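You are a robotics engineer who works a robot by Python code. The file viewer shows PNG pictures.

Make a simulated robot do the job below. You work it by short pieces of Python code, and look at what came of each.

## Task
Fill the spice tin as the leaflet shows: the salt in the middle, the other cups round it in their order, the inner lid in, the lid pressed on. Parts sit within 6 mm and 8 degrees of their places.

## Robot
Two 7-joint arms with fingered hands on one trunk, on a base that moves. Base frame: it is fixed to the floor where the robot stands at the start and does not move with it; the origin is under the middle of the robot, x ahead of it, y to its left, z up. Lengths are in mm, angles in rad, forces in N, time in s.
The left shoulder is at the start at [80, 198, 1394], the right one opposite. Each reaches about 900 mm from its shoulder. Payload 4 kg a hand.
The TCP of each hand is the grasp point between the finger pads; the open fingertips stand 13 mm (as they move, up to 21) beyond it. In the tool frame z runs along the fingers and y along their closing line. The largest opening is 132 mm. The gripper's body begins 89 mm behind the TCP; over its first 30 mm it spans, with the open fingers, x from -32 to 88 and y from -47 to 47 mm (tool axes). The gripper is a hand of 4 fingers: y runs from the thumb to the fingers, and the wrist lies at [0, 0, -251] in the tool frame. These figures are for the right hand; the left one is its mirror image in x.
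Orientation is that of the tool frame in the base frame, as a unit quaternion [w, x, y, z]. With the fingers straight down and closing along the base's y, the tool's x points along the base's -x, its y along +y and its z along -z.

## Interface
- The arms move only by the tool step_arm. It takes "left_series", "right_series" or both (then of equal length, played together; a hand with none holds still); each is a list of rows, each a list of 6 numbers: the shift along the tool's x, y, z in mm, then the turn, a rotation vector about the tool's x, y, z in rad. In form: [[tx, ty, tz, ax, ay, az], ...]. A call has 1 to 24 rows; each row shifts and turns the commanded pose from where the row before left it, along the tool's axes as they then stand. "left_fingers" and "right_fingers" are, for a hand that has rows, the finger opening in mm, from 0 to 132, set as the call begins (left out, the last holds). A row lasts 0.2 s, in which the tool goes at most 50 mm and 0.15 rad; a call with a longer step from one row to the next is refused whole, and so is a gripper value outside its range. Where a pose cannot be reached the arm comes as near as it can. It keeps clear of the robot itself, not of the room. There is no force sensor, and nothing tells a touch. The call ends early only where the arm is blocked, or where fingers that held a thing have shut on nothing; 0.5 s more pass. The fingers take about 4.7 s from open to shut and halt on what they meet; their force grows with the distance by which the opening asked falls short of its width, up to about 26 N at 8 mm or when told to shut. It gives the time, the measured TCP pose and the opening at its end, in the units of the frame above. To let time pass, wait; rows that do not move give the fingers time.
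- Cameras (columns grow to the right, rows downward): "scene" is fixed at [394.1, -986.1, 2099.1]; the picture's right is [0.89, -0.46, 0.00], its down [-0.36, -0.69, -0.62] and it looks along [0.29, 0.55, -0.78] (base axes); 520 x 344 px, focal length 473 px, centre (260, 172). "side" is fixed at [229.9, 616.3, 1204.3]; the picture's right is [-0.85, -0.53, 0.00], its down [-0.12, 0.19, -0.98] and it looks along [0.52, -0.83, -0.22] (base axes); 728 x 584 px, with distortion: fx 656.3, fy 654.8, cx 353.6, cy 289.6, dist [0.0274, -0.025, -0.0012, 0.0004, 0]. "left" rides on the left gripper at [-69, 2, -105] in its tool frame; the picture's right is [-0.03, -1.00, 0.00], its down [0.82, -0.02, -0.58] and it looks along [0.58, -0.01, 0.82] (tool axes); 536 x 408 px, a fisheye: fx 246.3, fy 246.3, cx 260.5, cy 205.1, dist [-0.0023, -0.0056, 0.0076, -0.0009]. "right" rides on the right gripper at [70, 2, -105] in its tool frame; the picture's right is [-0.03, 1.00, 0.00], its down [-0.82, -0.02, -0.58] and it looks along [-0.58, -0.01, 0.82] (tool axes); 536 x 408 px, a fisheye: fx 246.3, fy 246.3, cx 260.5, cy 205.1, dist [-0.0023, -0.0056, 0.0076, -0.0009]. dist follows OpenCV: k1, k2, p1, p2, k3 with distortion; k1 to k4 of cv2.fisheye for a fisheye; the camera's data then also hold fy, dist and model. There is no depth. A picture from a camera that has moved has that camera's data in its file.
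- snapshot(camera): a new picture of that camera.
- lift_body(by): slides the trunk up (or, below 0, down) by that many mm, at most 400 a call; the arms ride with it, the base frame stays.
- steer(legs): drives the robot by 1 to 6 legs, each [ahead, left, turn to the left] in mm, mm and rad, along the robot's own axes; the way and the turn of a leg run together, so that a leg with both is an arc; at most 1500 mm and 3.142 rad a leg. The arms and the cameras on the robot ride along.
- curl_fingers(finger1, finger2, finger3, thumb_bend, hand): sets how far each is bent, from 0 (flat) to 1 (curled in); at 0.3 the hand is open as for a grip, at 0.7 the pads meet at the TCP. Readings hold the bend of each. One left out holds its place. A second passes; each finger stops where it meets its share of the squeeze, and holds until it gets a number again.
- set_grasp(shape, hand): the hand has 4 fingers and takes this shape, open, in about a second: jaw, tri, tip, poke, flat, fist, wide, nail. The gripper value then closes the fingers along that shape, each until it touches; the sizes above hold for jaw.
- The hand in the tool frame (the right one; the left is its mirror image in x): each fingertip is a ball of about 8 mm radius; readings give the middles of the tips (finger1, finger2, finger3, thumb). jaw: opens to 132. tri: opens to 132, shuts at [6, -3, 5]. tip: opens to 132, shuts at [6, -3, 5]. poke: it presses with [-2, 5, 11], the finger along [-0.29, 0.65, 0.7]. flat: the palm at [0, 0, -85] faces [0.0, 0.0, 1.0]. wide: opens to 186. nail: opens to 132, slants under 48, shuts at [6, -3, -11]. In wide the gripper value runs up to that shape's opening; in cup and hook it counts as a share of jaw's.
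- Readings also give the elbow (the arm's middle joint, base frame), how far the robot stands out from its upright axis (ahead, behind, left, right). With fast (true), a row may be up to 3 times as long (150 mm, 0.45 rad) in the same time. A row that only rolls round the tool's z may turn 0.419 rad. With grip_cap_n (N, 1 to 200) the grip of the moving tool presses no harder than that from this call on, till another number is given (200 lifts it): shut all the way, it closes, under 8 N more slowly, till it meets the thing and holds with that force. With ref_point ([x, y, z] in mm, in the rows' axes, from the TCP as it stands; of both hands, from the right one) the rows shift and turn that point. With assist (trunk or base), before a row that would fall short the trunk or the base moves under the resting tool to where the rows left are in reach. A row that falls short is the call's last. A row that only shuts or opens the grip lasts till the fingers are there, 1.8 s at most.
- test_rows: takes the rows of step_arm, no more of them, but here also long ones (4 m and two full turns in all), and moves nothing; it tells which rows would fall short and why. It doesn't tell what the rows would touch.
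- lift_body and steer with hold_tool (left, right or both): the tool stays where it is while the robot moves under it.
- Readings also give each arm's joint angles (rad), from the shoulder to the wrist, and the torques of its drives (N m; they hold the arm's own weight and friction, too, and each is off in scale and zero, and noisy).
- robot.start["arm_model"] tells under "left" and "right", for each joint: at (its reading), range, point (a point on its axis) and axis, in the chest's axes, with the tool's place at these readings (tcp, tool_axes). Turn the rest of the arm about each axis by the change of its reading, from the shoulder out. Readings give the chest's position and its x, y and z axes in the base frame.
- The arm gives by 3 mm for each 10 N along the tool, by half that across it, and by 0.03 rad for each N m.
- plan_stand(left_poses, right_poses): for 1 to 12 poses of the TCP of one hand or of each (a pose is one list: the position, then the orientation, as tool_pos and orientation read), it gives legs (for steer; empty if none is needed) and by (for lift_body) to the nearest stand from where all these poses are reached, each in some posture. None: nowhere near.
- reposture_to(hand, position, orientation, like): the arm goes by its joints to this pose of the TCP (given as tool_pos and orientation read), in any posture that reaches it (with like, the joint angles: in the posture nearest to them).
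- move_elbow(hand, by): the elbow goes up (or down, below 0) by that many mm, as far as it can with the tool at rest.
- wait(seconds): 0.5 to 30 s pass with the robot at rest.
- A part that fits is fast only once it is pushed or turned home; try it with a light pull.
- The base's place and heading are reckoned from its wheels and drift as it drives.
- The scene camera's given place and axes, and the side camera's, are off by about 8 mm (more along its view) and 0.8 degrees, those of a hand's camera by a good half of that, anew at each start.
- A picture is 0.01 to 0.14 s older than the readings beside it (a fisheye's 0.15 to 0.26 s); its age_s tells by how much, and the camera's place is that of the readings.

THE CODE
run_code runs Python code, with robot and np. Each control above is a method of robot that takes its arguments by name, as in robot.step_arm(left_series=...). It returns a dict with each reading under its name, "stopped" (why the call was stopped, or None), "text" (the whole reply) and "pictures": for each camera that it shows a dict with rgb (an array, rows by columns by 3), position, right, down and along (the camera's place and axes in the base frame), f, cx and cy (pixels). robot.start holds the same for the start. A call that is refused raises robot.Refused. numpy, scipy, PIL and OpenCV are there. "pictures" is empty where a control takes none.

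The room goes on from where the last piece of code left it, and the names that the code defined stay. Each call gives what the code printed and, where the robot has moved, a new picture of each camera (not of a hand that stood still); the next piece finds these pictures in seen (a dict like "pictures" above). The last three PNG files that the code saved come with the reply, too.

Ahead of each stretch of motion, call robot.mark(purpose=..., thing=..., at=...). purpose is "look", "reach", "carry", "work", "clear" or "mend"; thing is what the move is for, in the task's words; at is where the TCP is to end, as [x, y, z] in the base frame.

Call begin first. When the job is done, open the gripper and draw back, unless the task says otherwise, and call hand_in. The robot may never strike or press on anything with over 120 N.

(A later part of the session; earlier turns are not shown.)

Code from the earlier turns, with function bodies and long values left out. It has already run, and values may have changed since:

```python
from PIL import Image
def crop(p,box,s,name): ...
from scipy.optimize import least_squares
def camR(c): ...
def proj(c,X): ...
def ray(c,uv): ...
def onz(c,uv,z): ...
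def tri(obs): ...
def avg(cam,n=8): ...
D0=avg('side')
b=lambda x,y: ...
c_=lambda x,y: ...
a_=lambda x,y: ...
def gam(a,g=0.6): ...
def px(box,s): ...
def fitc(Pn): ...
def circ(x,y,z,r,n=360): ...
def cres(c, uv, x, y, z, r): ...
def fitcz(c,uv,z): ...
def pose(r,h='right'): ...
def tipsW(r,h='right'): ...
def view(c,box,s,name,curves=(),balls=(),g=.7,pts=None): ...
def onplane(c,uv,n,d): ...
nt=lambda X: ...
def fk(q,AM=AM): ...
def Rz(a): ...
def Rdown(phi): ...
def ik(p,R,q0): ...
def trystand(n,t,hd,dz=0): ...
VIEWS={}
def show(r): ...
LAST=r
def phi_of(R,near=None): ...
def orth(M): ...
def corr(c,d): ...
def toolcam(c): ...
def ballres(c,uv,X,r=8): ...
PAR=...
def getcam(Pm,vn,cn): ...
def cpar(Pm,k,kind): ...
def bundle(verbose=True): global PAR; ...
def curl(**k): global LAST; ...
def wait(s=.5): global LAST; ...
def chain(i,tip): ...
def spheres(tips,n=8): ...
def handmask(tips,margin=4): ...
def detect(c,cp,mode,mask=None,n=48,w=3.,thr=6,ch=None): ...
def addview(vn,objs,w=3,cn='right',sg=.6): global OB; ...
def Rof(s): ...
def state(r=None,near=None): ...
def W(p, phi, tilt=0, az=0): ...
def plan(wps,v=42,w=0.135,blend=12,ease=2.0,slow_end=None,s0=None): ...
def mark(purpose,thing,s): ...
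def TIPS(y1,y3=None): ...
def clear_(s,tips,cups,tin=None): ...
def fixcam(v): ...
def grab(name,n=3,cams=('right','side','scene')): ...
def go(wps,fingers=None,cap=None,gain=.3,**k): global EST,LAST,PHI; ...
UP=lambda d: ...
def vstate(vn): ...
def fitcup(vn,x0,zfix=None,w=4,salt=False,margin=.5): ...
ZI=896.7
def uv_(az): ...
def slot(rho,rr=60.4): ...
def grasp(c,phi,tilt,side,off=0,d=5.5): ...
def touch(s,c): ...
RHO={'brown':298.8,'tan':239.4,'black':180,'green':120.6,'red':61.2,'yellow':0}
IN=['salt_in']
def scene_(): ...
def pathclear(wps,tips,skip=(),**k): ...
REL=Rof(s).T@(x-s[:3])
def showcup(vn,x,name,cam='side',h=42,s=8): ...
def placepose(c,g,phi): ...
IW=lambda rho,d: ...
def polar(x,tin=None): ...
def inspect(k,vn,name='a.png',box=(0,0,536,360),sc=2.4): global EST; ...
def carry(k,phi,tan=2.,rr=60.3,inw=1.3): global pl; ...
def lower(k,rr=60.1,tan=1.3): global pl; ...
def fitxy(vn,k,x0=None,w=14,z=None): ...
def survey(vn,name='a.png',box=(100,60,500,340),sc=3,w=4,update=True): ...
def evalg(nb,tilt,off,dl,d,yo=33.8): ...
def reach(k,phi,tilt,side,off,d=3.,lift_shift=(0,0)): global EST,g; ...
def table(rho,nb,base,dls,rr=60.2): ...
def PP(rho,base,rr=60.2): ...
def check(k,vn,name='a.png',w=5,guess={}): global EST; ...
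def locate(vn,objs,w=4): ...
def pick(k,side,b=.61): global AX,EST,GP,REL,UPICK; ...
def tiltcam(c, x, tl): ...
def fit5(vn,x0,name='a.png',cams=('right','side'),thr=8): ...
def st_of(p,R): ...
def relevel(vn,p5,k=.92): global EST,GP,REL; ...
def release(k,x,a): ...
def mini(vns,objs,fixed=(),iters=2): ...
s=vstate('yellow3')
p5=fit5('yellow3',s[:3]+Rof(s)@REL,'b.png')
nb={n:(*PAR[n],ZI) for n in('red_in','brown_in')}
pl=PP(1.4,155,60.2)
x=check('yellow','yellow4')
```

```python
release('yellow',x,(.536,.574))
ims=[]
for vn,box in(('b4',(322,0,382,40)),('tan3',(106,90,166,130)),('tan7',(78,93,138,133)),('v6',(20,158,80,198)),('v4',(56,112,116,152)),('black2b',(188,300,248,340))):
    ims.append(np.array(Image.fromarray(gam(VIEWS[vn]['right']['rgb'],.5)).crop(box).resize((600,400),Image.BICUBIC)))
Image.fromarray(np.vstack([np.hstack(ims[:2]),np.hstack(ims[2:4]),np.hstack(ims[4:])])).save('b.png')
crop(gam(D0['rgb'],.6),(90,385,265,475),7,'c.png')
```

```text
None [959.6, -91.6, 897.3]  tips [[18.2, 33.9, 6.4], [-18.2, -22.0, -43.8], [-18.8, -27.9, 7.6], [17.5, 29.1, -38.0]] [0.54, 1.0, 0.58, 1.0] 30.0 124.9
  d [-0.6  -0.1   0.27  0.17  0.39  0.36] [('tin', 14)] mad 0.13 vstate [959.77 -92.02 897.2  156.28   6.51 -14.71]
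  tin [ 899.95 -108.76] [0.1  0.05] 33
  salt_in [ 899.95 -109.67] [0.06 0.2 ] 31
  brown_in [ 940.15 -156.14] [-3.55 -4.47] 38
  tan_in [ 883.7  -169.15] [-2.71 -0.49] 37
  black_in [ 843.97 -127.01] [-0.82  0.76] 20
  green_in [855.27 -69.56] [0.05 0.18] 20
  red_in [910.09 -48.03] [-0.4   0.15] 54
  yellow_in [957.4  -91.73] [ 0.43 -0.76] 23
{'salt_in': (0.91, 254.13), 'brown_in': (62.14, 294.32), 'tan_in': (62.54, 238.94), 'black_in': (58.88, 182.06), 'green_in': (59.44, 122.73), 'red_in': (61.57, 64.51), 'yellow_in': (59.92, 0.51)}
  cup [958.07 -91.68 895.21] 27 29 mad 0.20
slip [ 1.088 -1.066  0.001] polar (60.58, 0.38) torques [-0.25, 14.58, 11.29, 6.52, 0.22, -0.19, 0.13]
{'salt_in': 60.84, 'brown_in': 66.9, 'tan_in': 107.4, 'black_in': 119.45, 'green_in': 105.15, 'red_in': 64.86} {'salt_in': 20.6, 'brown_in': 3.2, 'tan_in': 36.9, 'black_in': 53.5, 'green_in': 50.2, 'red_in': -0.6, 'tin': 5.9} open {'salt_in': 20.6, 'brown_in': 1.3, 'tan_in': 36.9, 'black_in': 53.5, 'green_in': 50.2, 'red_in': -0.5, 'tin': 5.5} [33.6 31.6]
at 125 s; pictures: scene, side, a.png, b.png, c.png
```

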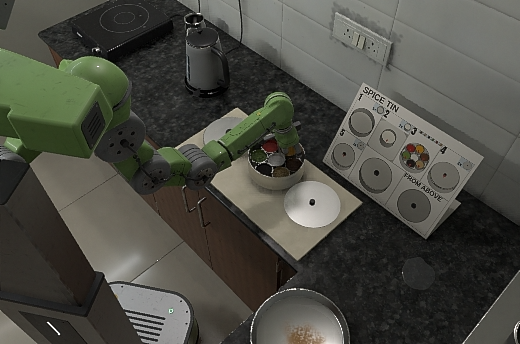

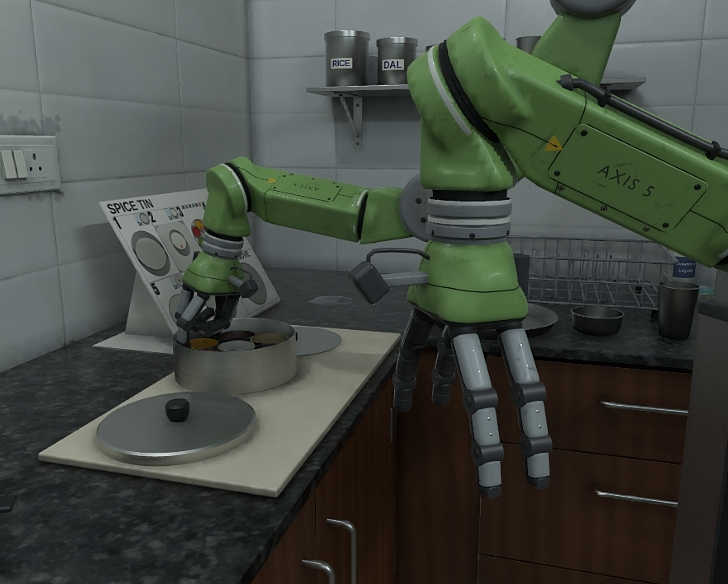

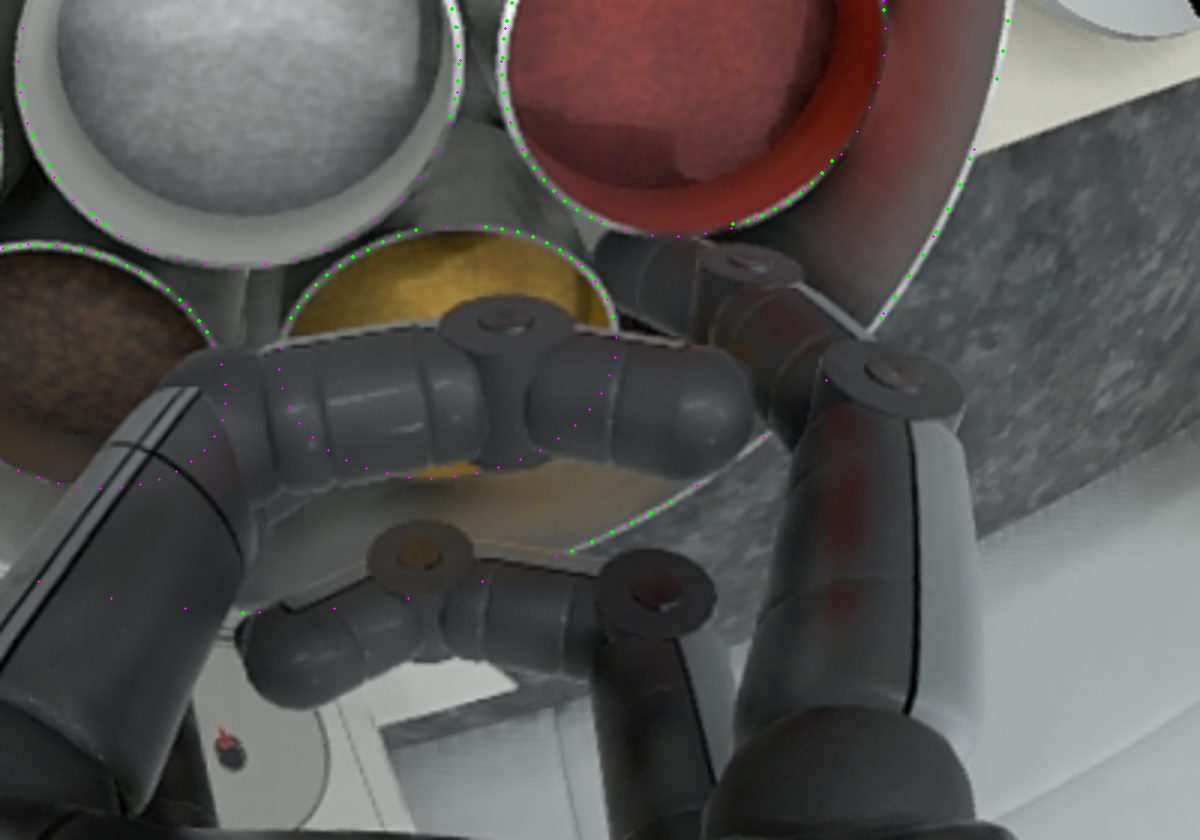

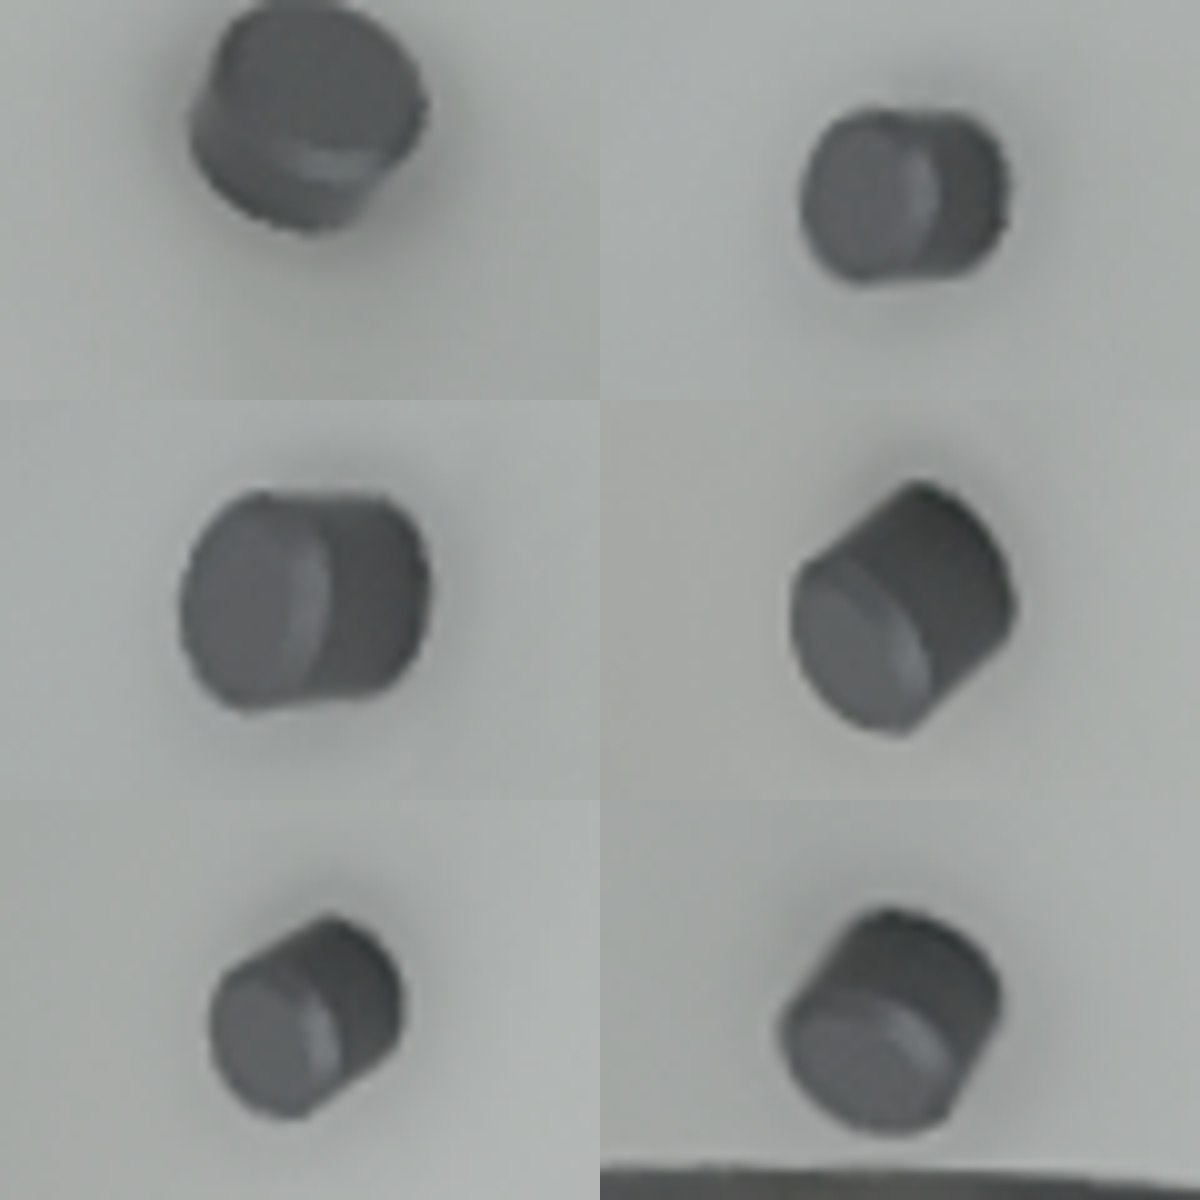

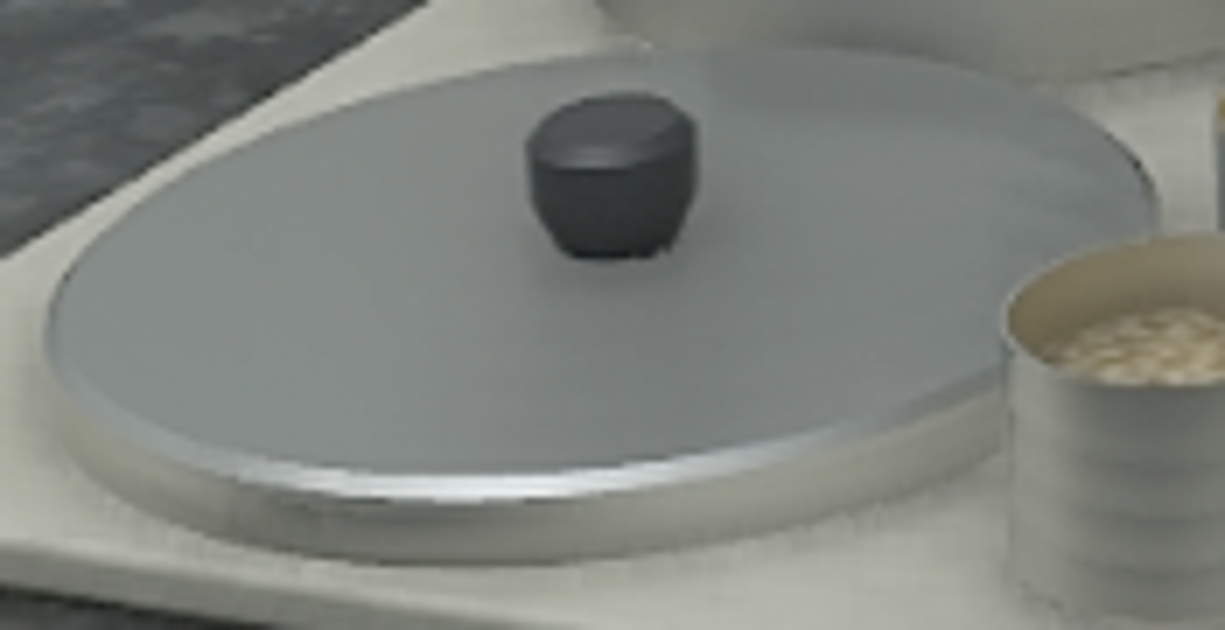

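```python
wait(.7)
EST=vstate('yellow5')
go([EST+UP(20)+IW(0,-.3)],v=8,ease=3)
wait(.5)
grab('m1');locate('m1',['tin']);survey('m1','a.png',(0,0,536,260),2.4);EST=vstate('m1')
mini(['m1'],['tin']+IN)
```

```text
[959.5, -91.6, 897.4]  tips [[18.0, 35.6, 5.3], [-18.2, -22.0, -43.8], [-17.8, -28.7, 5.3], [17.5, 29.1, -38.0]] [0.53, 1.0, 0.57, 1.0] 28.8 125.6
6 rows; stopped None state [959.4 -91.6 918.3 156.2   6.5 -14.8] err [-0.66  0.33  1.1  -0.04 -0.03 -0.13] q [0.644, 0.234, 0.457, 1.107, 2.611, 1.838, 1.372] chest [226.8, -172.7, 1397.0]
 tips [[18.0, 35.6, 5.3], [-18.2, -22.0, -43.8], [-17.8, -28.7, 5.3], [17.5, 29.1, -38.0]] [0.53, 1.0, 0.57, 1.0]
[959.4, -91.6, 918.2]  tips [[18.0, 35.6, 5.3], [-18.2, -22.0, -43.8], [-17.8, -28.7, 5.3], [17.5, 29.1, -38.0]] [0.53, 1.0, 0.57, 1.0] 28.8 127.5
  d [-0.54  0.28  0.27  0.81  0.4   0.56] [('tin', 18)] mad 0.21 vstate [959.37 -92.45 917.85 156.26   6.51 -14.74]
  tin [ 900.   -108.75] [0.05 0.01] 46
  salt_in [ 900.12 -109.73] [ 0.17 -0.06] 28
  brown_in [ 940.44 -155.85] [0.28 0.28] 41
  tan_in [ 884.19 -168.89] [0.49 0.27] 58
  black_in [ 844.31 -126.89] [0.34 0.12] 22
  green_in [855.58 -69.55] [0.31 0.  ] 19
  red_in [910.34 -48.01] [0.25 0.02] 59
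  yellow_in [957.64 -89.91] [0.24 1.82] 34
{'salt_in': (0.98, 261.04), 'brown_in': (62.08, 294.65), 'tan_in': (62.18, 239.27), 'black_in': (58.57, 182.04), 'green_in': (59.24, 122.57), 'red_in': (61.61, 64.33), 'yellow_in': (60.64, 2.1)}
mad 0.29 tin [ 899.852 -108.635] floor [2.69] {'salt_in': (1.05, 281.17), 'brown_in': (62.16, 294.79), 'tan_in': (61.96, 239.49), 'black_in': (58.16, 182.27), 'green_in': (58.95, 122.3), 'red_in': (61.6, 64.14), 'yellow_in': (60.8, 2.03)} [array([-0.4,  0.4,  0.4,  0.1,  0.5,  0.6])]
at 128 s; pictures: scene, right, side, a.png
```

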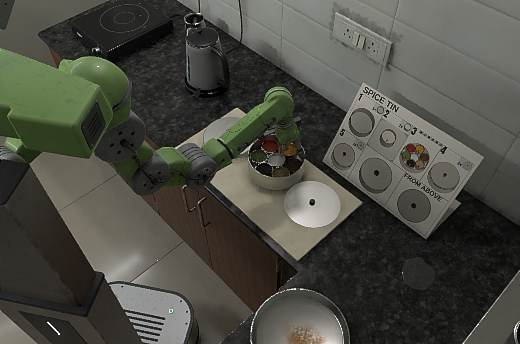

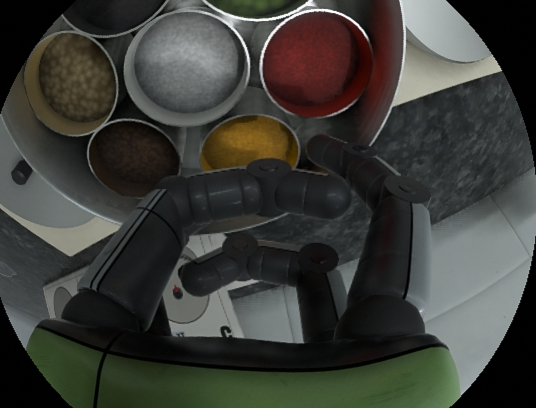

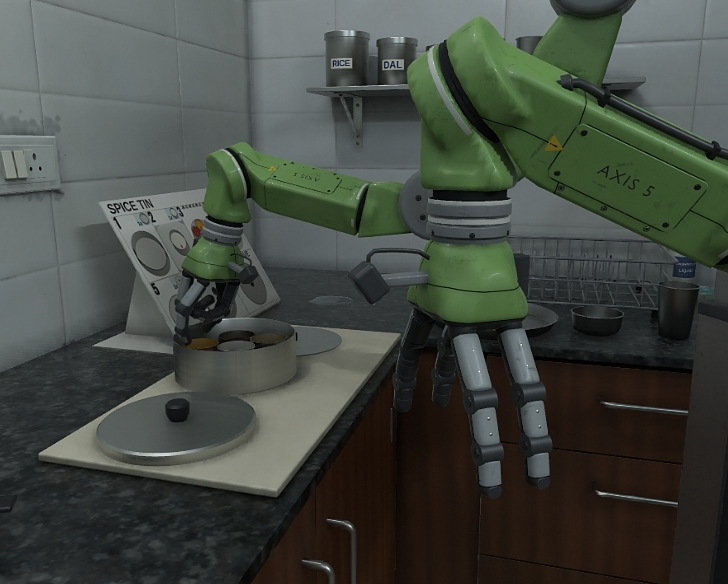

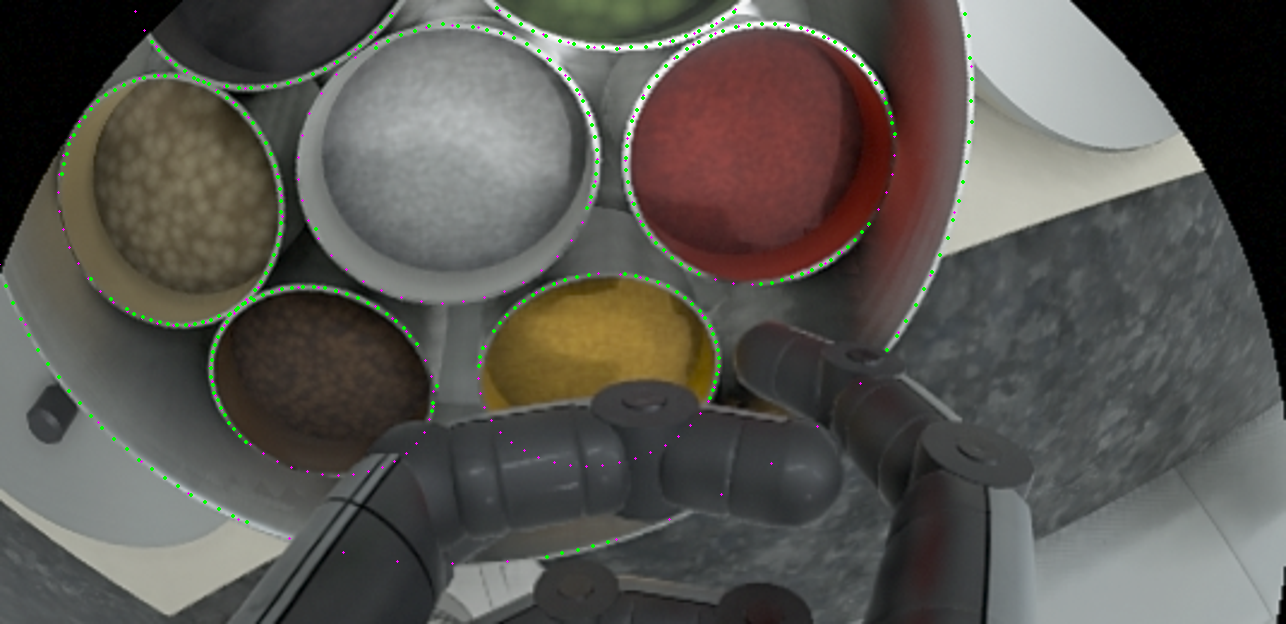

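```python
TT=np.array([[18,35.3,5.3],[-18,-22,-43.8],[-18,-28.8,5.3],[18,29,-38]])
def clear2(s,tips=TT):
    sp=spheres(tips,12);X=s[:3]+sp[:,:3]@Rof(s).T;o={}
    for k in IN+['tin']:
        x,y,z,r=cpar(PAR,k,'mid');d=np.hypot(np.maximum(abs(np.hypot(X[:,0]-x,X[:,1]-y)-r)-.8,0),np.maximum(X[:,2]-z,0))-sp[:,3]
        o[k]=round(float(d.min()),1)
    return {k:v for k,v in o.items() if v<9}
def hook(k,fi,target,phi,lean):
    c=np.r_[PAR[k],ZI];d=target-c;L=np.linalg.norm(d);d/=L
    s=W([0,0,0],phi,12,185);s[4:]+=W([0,0,0],0,lean,phi-61+(0 if fi==0 else 180))[4:]
    def at(r,h): t=s.copy();t[:3]=c+d*r+[0,0,h]-Rof(s)@TT[fi];return t
    return [at(15,14),at(15,-1.3),at(20.3+L,-1.3)],[at(17+L,1),at(16+L,16)]
h1,o1=hook('red_in',0,slot(61.6,60.6),156,11)
h2,o2=hook('brown_in',2,slot(301.3,60.8),150,11)
for s in h1+o1+h2+o2: print(s.round(1),clear2(s))
for wps,s0 in((h1,EST),(o1+h2,h1[-1])):
    rows,Q=plan(wps,s0=s0,v=12,w=.07,blend=1.5,slow_end=1.5,ease=3);print(len(rows),[min(clear2(q).values(),default=9) for q in Q])
```

```text
[933.8 -92.3 923.  156.   -6.  -15.1] {}
[933.8 -92.3 907.7 156.   -6.  -15.1] {'brown_in': 5.3, 'red_in': 4.8, 'yellow_in': 6.0}
[940.7 -96.6 907.7 156.   -6.  -15.1] {'brown_in': 4.9, 'red_in': -3.4, 'yellow_in': 3.1}
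[937.9 -94.9 910.  156.   -6.  -15.1] {'brown_in': 7.3, 'red_in': 0.0, 'yellow_in': 6.3}
[937.1 -94.3 925.  156.   -6.  -15.1] {}
[ 937.3 -113.4  922.5  150.    14.9   -8.4] {}
[ 937.3 -113.4  907.2  150.    14.9   -8.4] {'brown_in': 4.8, 'red_in': 6.4, 'yellow_in': 6.6}
[ 944.4 -103.2  907.2  150.    14.9   -8.4] {'brown_in': -7.6, 'red_in': 6.2, 'yellow_in': 6.0}
[ 942.5 -105.9  909.5  150.    14.9   -8.4] {'brown_in': -4.1, 'red_in': 8.5, 'yellow_in': 8.9}
[ 941.9 -106.7  924.5  150.    14.9   -8.4] {'brown_in': 8.7}
10 [7.1, 8.9, 8.4, 7.6, 8.9, 9, 5.8, 4.3, 0.4, -2.2, -3.4]
15 [-3.4, -1.4, 2.2, 9, 9, 9, 9, 9, 9, 9, 6.3, 4.5, -0.3, -4.1, -6.5, -7.6]
at 128 s; pictures: none, as the robot has not moved
```

```python
mark('mend','red spice cup',h1[-1])
go(h1,v=12,w=.07,blend=1.5,slow_end=1.5,ease=3)
wait(.5)
grab('m2');locate('m2',['tin']);survey('m2','a.png',(0,0,536,260),2.4,w=7);EST=vstate('m2');print(EST-h1[-1],clear2(EST))
```

```text
10 rows; stopped None state [940.7 -94.9 909.2 156.4  -5.6 -15. ] err [-0.04  1.69  1.49  0.36  0.36  0.19] q [0.536, 0.209, 0.471, 1.091, 2.356, 1.89, 1.433] chest [226.6, -172.6, 1397.0]
 tips [[18.0, 35.6, 5.3], [-18.2, -22.0, -43.8], [-17.8, -28.7, 5.3], [17.5, 29.1, -38.0]] [0.53, 1.0, 0.57, 1.0]
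[940.5, -94.8, 909.1]  tips [[18.0, 35.6, 5.3], [-18.2, -22.0, -43.8], [-17.8, -28.7, 5.3], [17.5, 29.1, -38.0]] [0.53, 1.0, 0.57, 1.0] 28.8 130.3
  d [-0.55 -0.47  1.14 -0.06  0.36  0.19] [('tin', 11)] mad 0.13 vstate [940.89 -96.54 907.69 156.31  -5.6  -14.96]
  tin [ 899.91 -108.57] [0.06 0.07] 39
  salt_in [ 900.49 -109.45] [0.16 0.12] 35
  brown_in [ 940.6  -156.17] [ 0.14 -0.47] 35
  tan_in [ 884.34 -169.13] [ 0.02 -0.51] 57
  black_in [ 844.4 -127. ] [-0.23 -0.14] 39
  green_in [855.61 -69.45] [-0.23 -0.03] 35
  red_in [913.46 -49.52] [ 3.06 -1.58] 54
  yellow_in [958.1  -89.99] [ 0.43 -0.18] 18
{'salt_in': (1.05, 287.43), 'brown_in': (62.62, 294.52), 'tan_in': (62.53, 239.59), 'black_in': (58.49, 182.37), 'green_in': (59.1, 122.55), 'red_in': (60.58, 61.07), 'yellow_in': (61.08, 1.71)}
[ 0.147  0.05  -0.01   0.305  0.371  0.183] {'brown_in': 4.8, 'red_in': 0.2, 'yellow_in': 3.6}
at 130 s; pictures: scene, right, side, a.png
```

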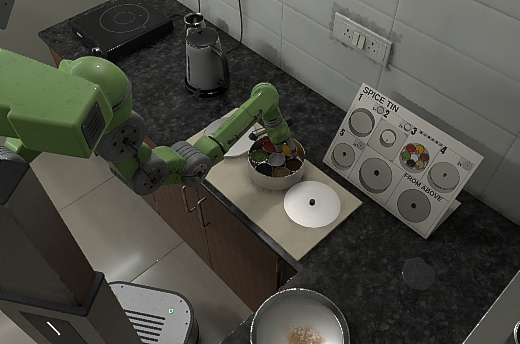

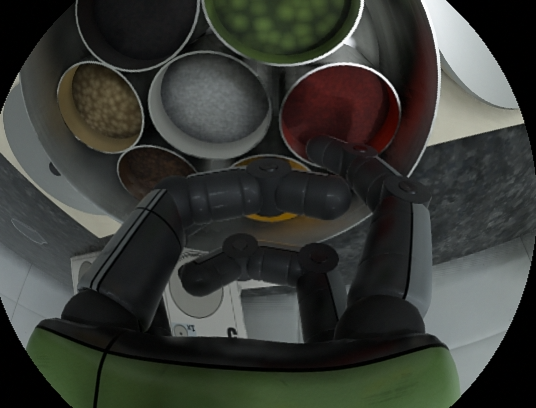

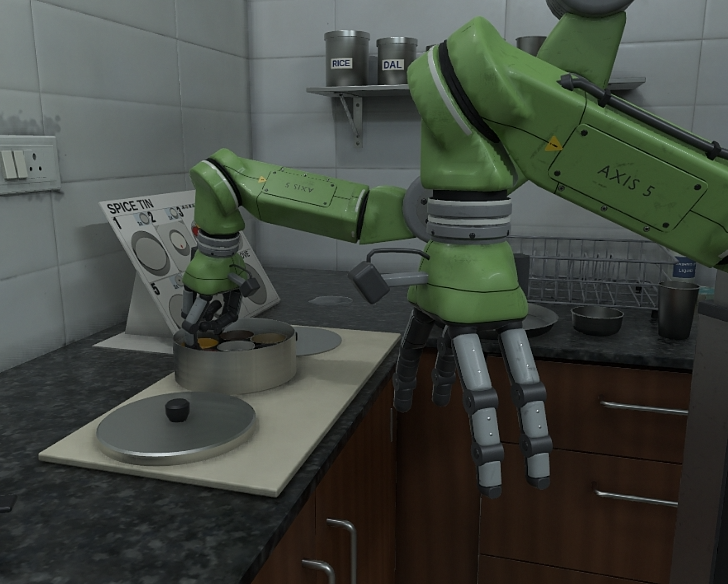

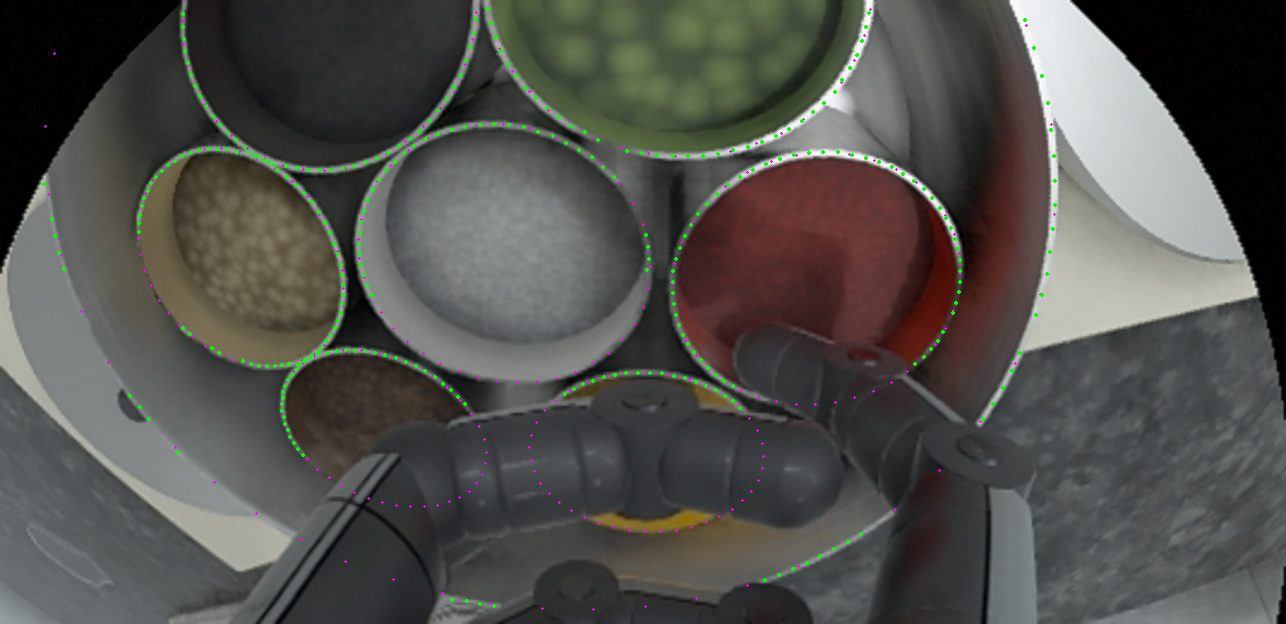

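```python
h2,o2=hook('brown_in',2,slot(300.3,60.9),150,11)
mark('mend','brown spice cup',h2[-1])
go(o1+h2,v=12,w=.07,blend=1.5,slow_end=1.2,ease=3)
wait(.5)
grab('m3');locate('m3',['tin']);PAR['brown_in']=slot(300.3,60.9)[:2];survey('m3','a.png',(0,0,536,260),2.4,w=7);EST=vstate('m3');print(EST-h2[-1],clear2(EST))
```

```text
16 rows; stopped None state [ 942.3 -104.3  908.1  149.7   14.6   -8.6] err [-0.39 -1.07  0.85 -0.29 -0.34 -0.2 ] q [0.745, 0.244, 0.435, 1.084, 2.754, 1.918, 1.365] chest [226.7, -172.9, 1397.0]
 tips [[18.0, 35.6, 5.3], [-18.2, -22.0, -43.8], [-17.8, -28.7, 5.3], [17.5, 29.1, -38.0]] [0.53, 1.0, 0.57, 1.0]
[942.4, -104.0, 908.0]  tips [[18.0, 35.6, 5.3], [-18.2, -22.0, -43.8], [-17.8, -28.7, 5.3], [17.5, 29.1, -38.0]] [0.53, 1.0, 0.57, 1.0] 28.8 134.2
  d [ 0.13  0.19  0.67  0.66 -0.5  -0.13] [('tin', 17)] mad 0.17 vstate [ 942.54 -104.02  906.98  149.7    14.7    -8.54]
  tin [ 899.67 -108.56] [-0.24  0.01] 43
  salt_in [ 899.9  -109.29] [-0.59  0.15] 40
  brown_in [ 943.55 -150.37] [-0.39  0.27] 22
  tan_in [ 883.57 -168.25] [-0.78  0.88] 60
  black_in [ 844.07 -126.36] [-0.33  0.64] 36
  green_in [855.27 -69.08] [-0.34  0.37] 33
  red_in [913.11 -49.21] [-0.35  0.31] 54
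  yellow_in [957.51 -89.24] [-0.58  0.75] 18
{'salt_in': (0.77, 271.34), 'brown_in': (60.61, 300.38), 'tan_in': (61.82, 238.9), 'black_in': (58.39, 181.75), 'green_in': (59.42, 122.36), 'red_in': (60.85, 61.24), 'yellow_in': (60.98, 2.47)}
[-0.156 -0.791 -0.266 -0.3   -0.221 -0.184] {'brown_in': 0.5, 'red_in': 5.9, 'yellow_in': 6.4}
at 134 s; pictures: scene, right, side, a.png
```

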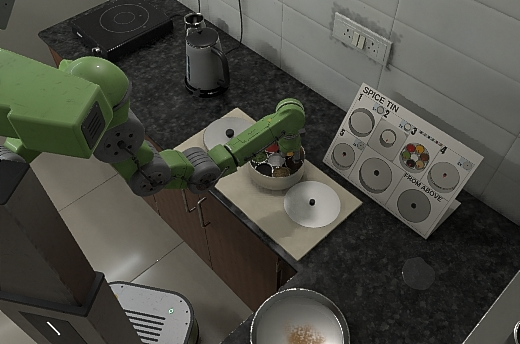

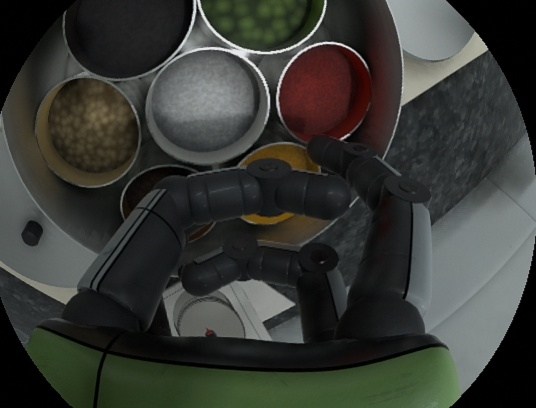

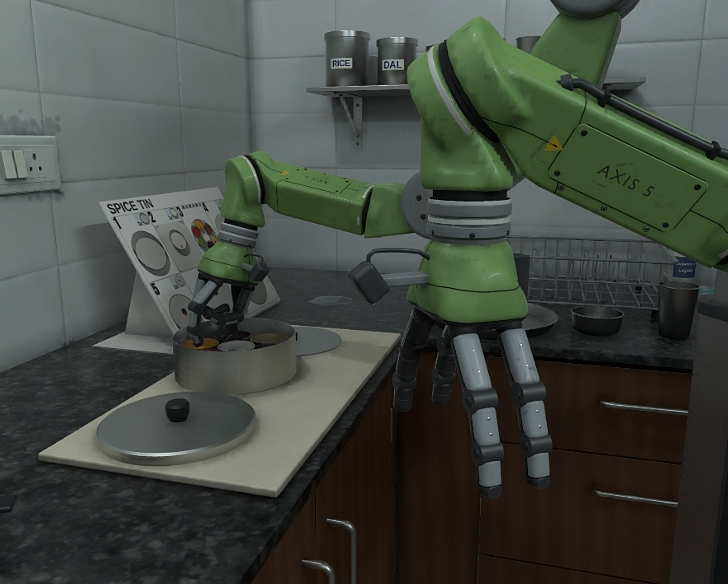

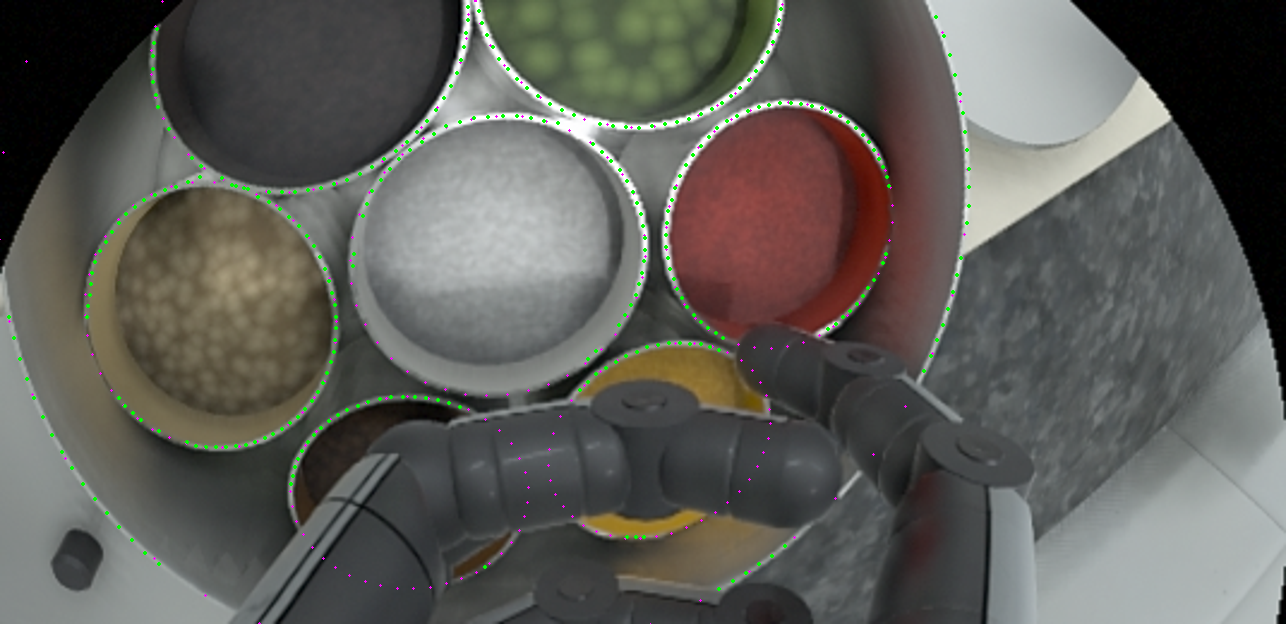

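```python
def P_(box,xy,off=(0,0)): return px(box,10)([np.array(xy)-off])[0]
obs=[('b4',P_((322,0),(320,82))),('tan3',P_((106,90),(866,196),(600,0))),('tan7',P_((78,93),(250,602),(0,400))),('v6',P_((20,158),(856,650),(600,400))),('v4',P_((56,112),(270,1043),(0,800))),('black2b',P_((188,300),(866,1066),(600,800)))]
KT,e=tri([(getcam(PAR,vn,'right'),u) for vn,u in obs]);print('knob top',KT,e)
for vn,wd in(('tan7',21.5),('tan3',17.8),('black2b',20.3)):
    c=getcam(PAR,vn,'right');u=proj(c,KT)[0];t_=np.array([-(u-[260.5,205.1])[1],(u-[260.5,205.1])[0]]);t_/=np.linalg.norm(t_)
    print(vn,np.arccos(ray(c,u+t_*wd/2)[0]@ray(c,u-t_*wd/2)[0])*np.linalg.norm(KT-c['position']))
def blue(c):
    a=c['rgb'].astype(float);return 600*(a[...,2]-a[...,0])/(a.sum(2)/3+10)
def multifit(vns,p0,mode='down',chf=blue,thr=12,ws=(6,2.5)):
    p=np.array(p0,float);cs=[getcam(PAR,vn,'right') for vn in vns];ms=[handmask(VIEWS[vn]['r']['right_fingertips'],3) for vn in vns]
    for w in ws:
        U=[detect(c,p,mode,m,n=90,w=w,thr=thr,ch=chf(c)) for c,m in zip(cs,ms)]
        s=least_squares(lambda p:np.concatenate([cres(c,u,*p) for c,u in zip(cs,U) if len(u)]),p,loss='cauchy',f_scale=.7);p=s.x
    print(p,[len(u) for u in U],np.median(abs(s.fun)));return p,cs,U
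IL,cs,U=multifit(['v1','v5','v6','v8','b4','b5','tan3','tan7'],[*KT[:2],855,89])
view(cs[6],(60,0,260,210),4,'a.png',curves=[circ(*IL,n=90),circ(*KT,8,n=24),circ(*KT[:2],IL[2],8,n=24)],pts=U[6])
OL,cs,U=multifit(['v1','tan1','black3','green3','green4'],[823,83,864,95],ws=(8,3))
view(cs[2],(370,0,536,220),4,'b.png',curves=[circ(*OL,n=90)],pts=U[2])
A=px((90,385),7);cS=getcam(PAR,'v0','side')
K2,e=tri([(cS,A([(612,125)])[0]),(cs[2],px((0,0),2.4)([(1188,255)])[0]),(cs[1],px((0,0),2)([(183,445)])[0]),(cs[0],px((0,30),3)([(781,778)])[0])]);print('outer knob',K2,e)
view(cS,(90,385,265,475),7,'c.png',curves=[circ(*OL,n=90),circ(*K2,14,n=24),circ(*OL[:2],853,OL[3],n=90)])
```

```text
knob top [ 930.079 -290.799  868.393] [array([-0. , -0.2]), array([0.1, 0. ]), array([ 0.1, -0.1]), array([-0.1, -0. ]), array([0., 0.]), array([0.1, 0. ])]
tan7 16.84731851122323
tan3 17.12984130577021
black2b 18.192926111881057
[ 930.082 -290.331  854.695   89.282] [67, 76, 47, 63, 52, 43, 69, 66] 0.29899104600943305
[822.207  83.189 863.65   95.046] [72, 50, 61, 50, 40] 0.46510916034200434
outer knob [822.214  83.482 887.419] [array([0.6, 0.3]), array([-0.1,  0. ]), array([-0.1,  0.9]), array([-0.3,  0.1])]
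at 134 s; pictures: a.png, b.png, c.png
```

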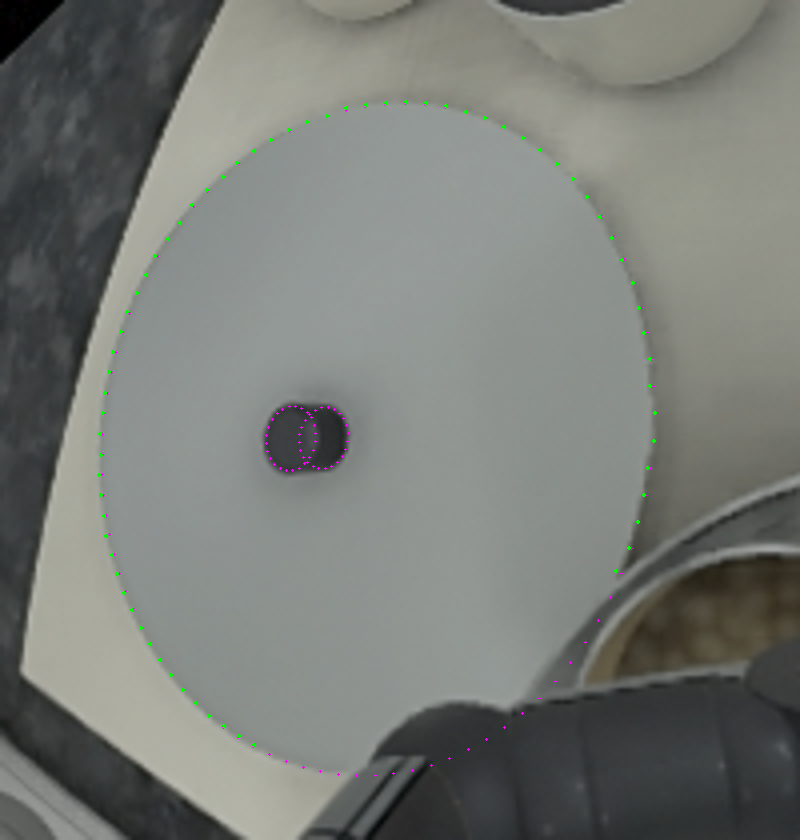

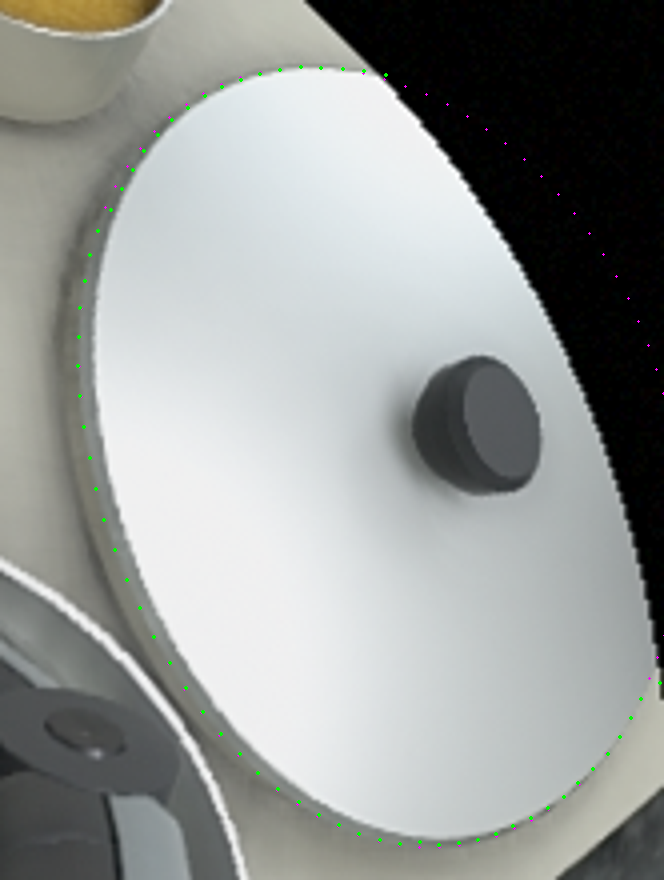

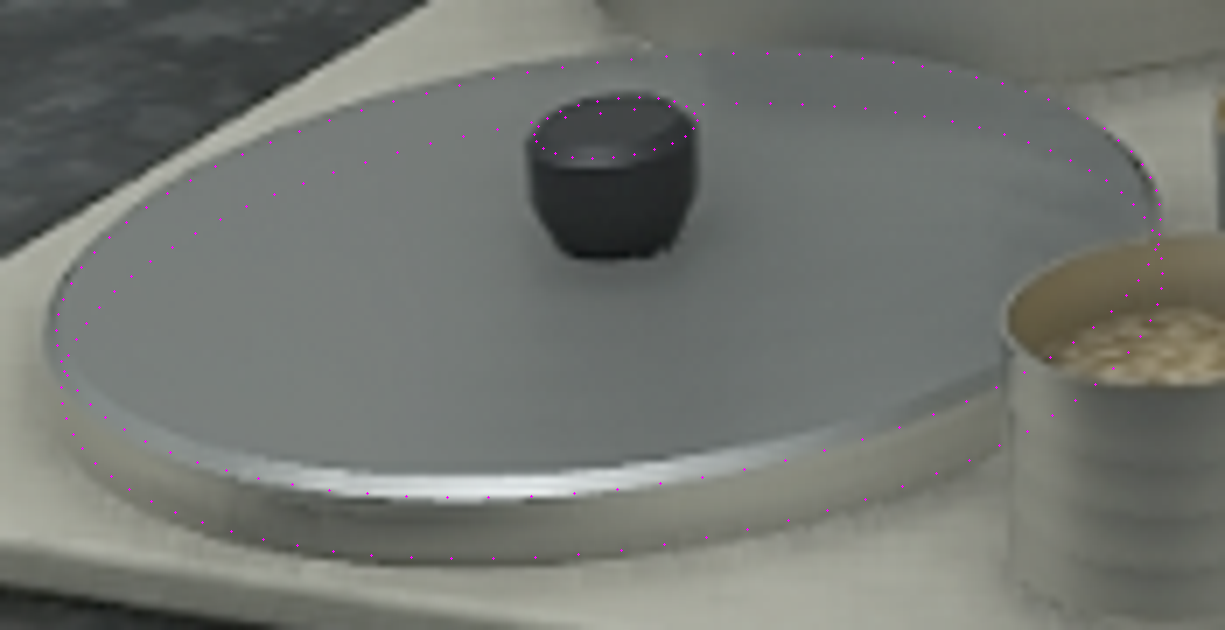

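```python
PAR['c_inner']=np.array([930.08,-290.5,854.7,89.3])
g=W([0,0,0],175);g[:3]=np.array([930.08,-290.65,869.2])-Rof(g)@[18,0,0]
top=o2[1]+UP(24);top[4:]*=.6
mark('clear','brown spice cup',top)
go([o2[0],o2[1],top],v=20,blend=2,ease=4,slow_end=20)
mark('reach','inner lid',g)
b_=g.copy();b_[2]=945
go([b_,g+UP(26)],fingers=46,v=30,blend=14,slow_end=8)
wait(.7)
grab('i0');locate('i0',['tin'])
c=getcam(PAR,'i0','right')
view(c,(0,0,536,360),2.2,'a.png',curves=[circ(*PAR['c_inner'],n=90),circ(*KT,8,n=24)],balls=[(X,8) for X in tipsW(LAST)])
view(corr(VIEWS['i0']['side'],PAR['side']),(160,280,360,405),6,'b.png',curves=[circ(*cpar(PAR,n,'mid'),n=30) for n in IN+['tin']])
```

```text
5 rows; stopped None state [ 941.2 -106.2  948.3  150.2    8.9   -4.9] err [ 0.73  0.71 -0.25  0.16 -0.07  0.12] q [0.705, 0.283, 0.532, 1.038, 2.531, 2.154, 1.276] chest [228.3, -171.4, 1397.5]
 tips [[18.0, 35.6, 5.3], [-18.2, -22.0, -43.8], [-17.8, -28.7, 5.3], [17.5, 29.1, -38.0]] [0.53, 1.0, 0.57, 1.0]
11 rows; stopped None state [ 948.3 -285.9  894.6  174.9    0.2    0.1] err [ 0.55  1.32 -0.6  -0.09  0.22  0.14] q [0.986, 0.387, 0.461, 0.808, 2.463, 2.033, 0.6] chest [226.4, -171.4, 1397.0]
 tips [[18.0, 31.0, 6.2], [-17.6, 30.1, 6.3], [-18.2, -30.7, 6.3], [18.2, -31.7, 5.8]] [0.56, 0.56, 0.56, 0.57]
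[948.3, -285.9, 894.7]  tips [[18.0, 31.0, 6.2], [-17.6, 30.1, 6.3], [-18.2, -30.7, 6.3], [18.2, -31.7, 5.8]] [0.56, 0.56, 0.56, 0.57] 43.6 139.6
  d [-0.37 -0.14 -0.14  0.59 -0.53 -0.14] [('tin', 25)] mad 0.12 vstate [ 947.31 -286.6   895.14  174.92    0.23    0.05]
at 140 s; pictures: scene, right, side, a.png, b.png
```

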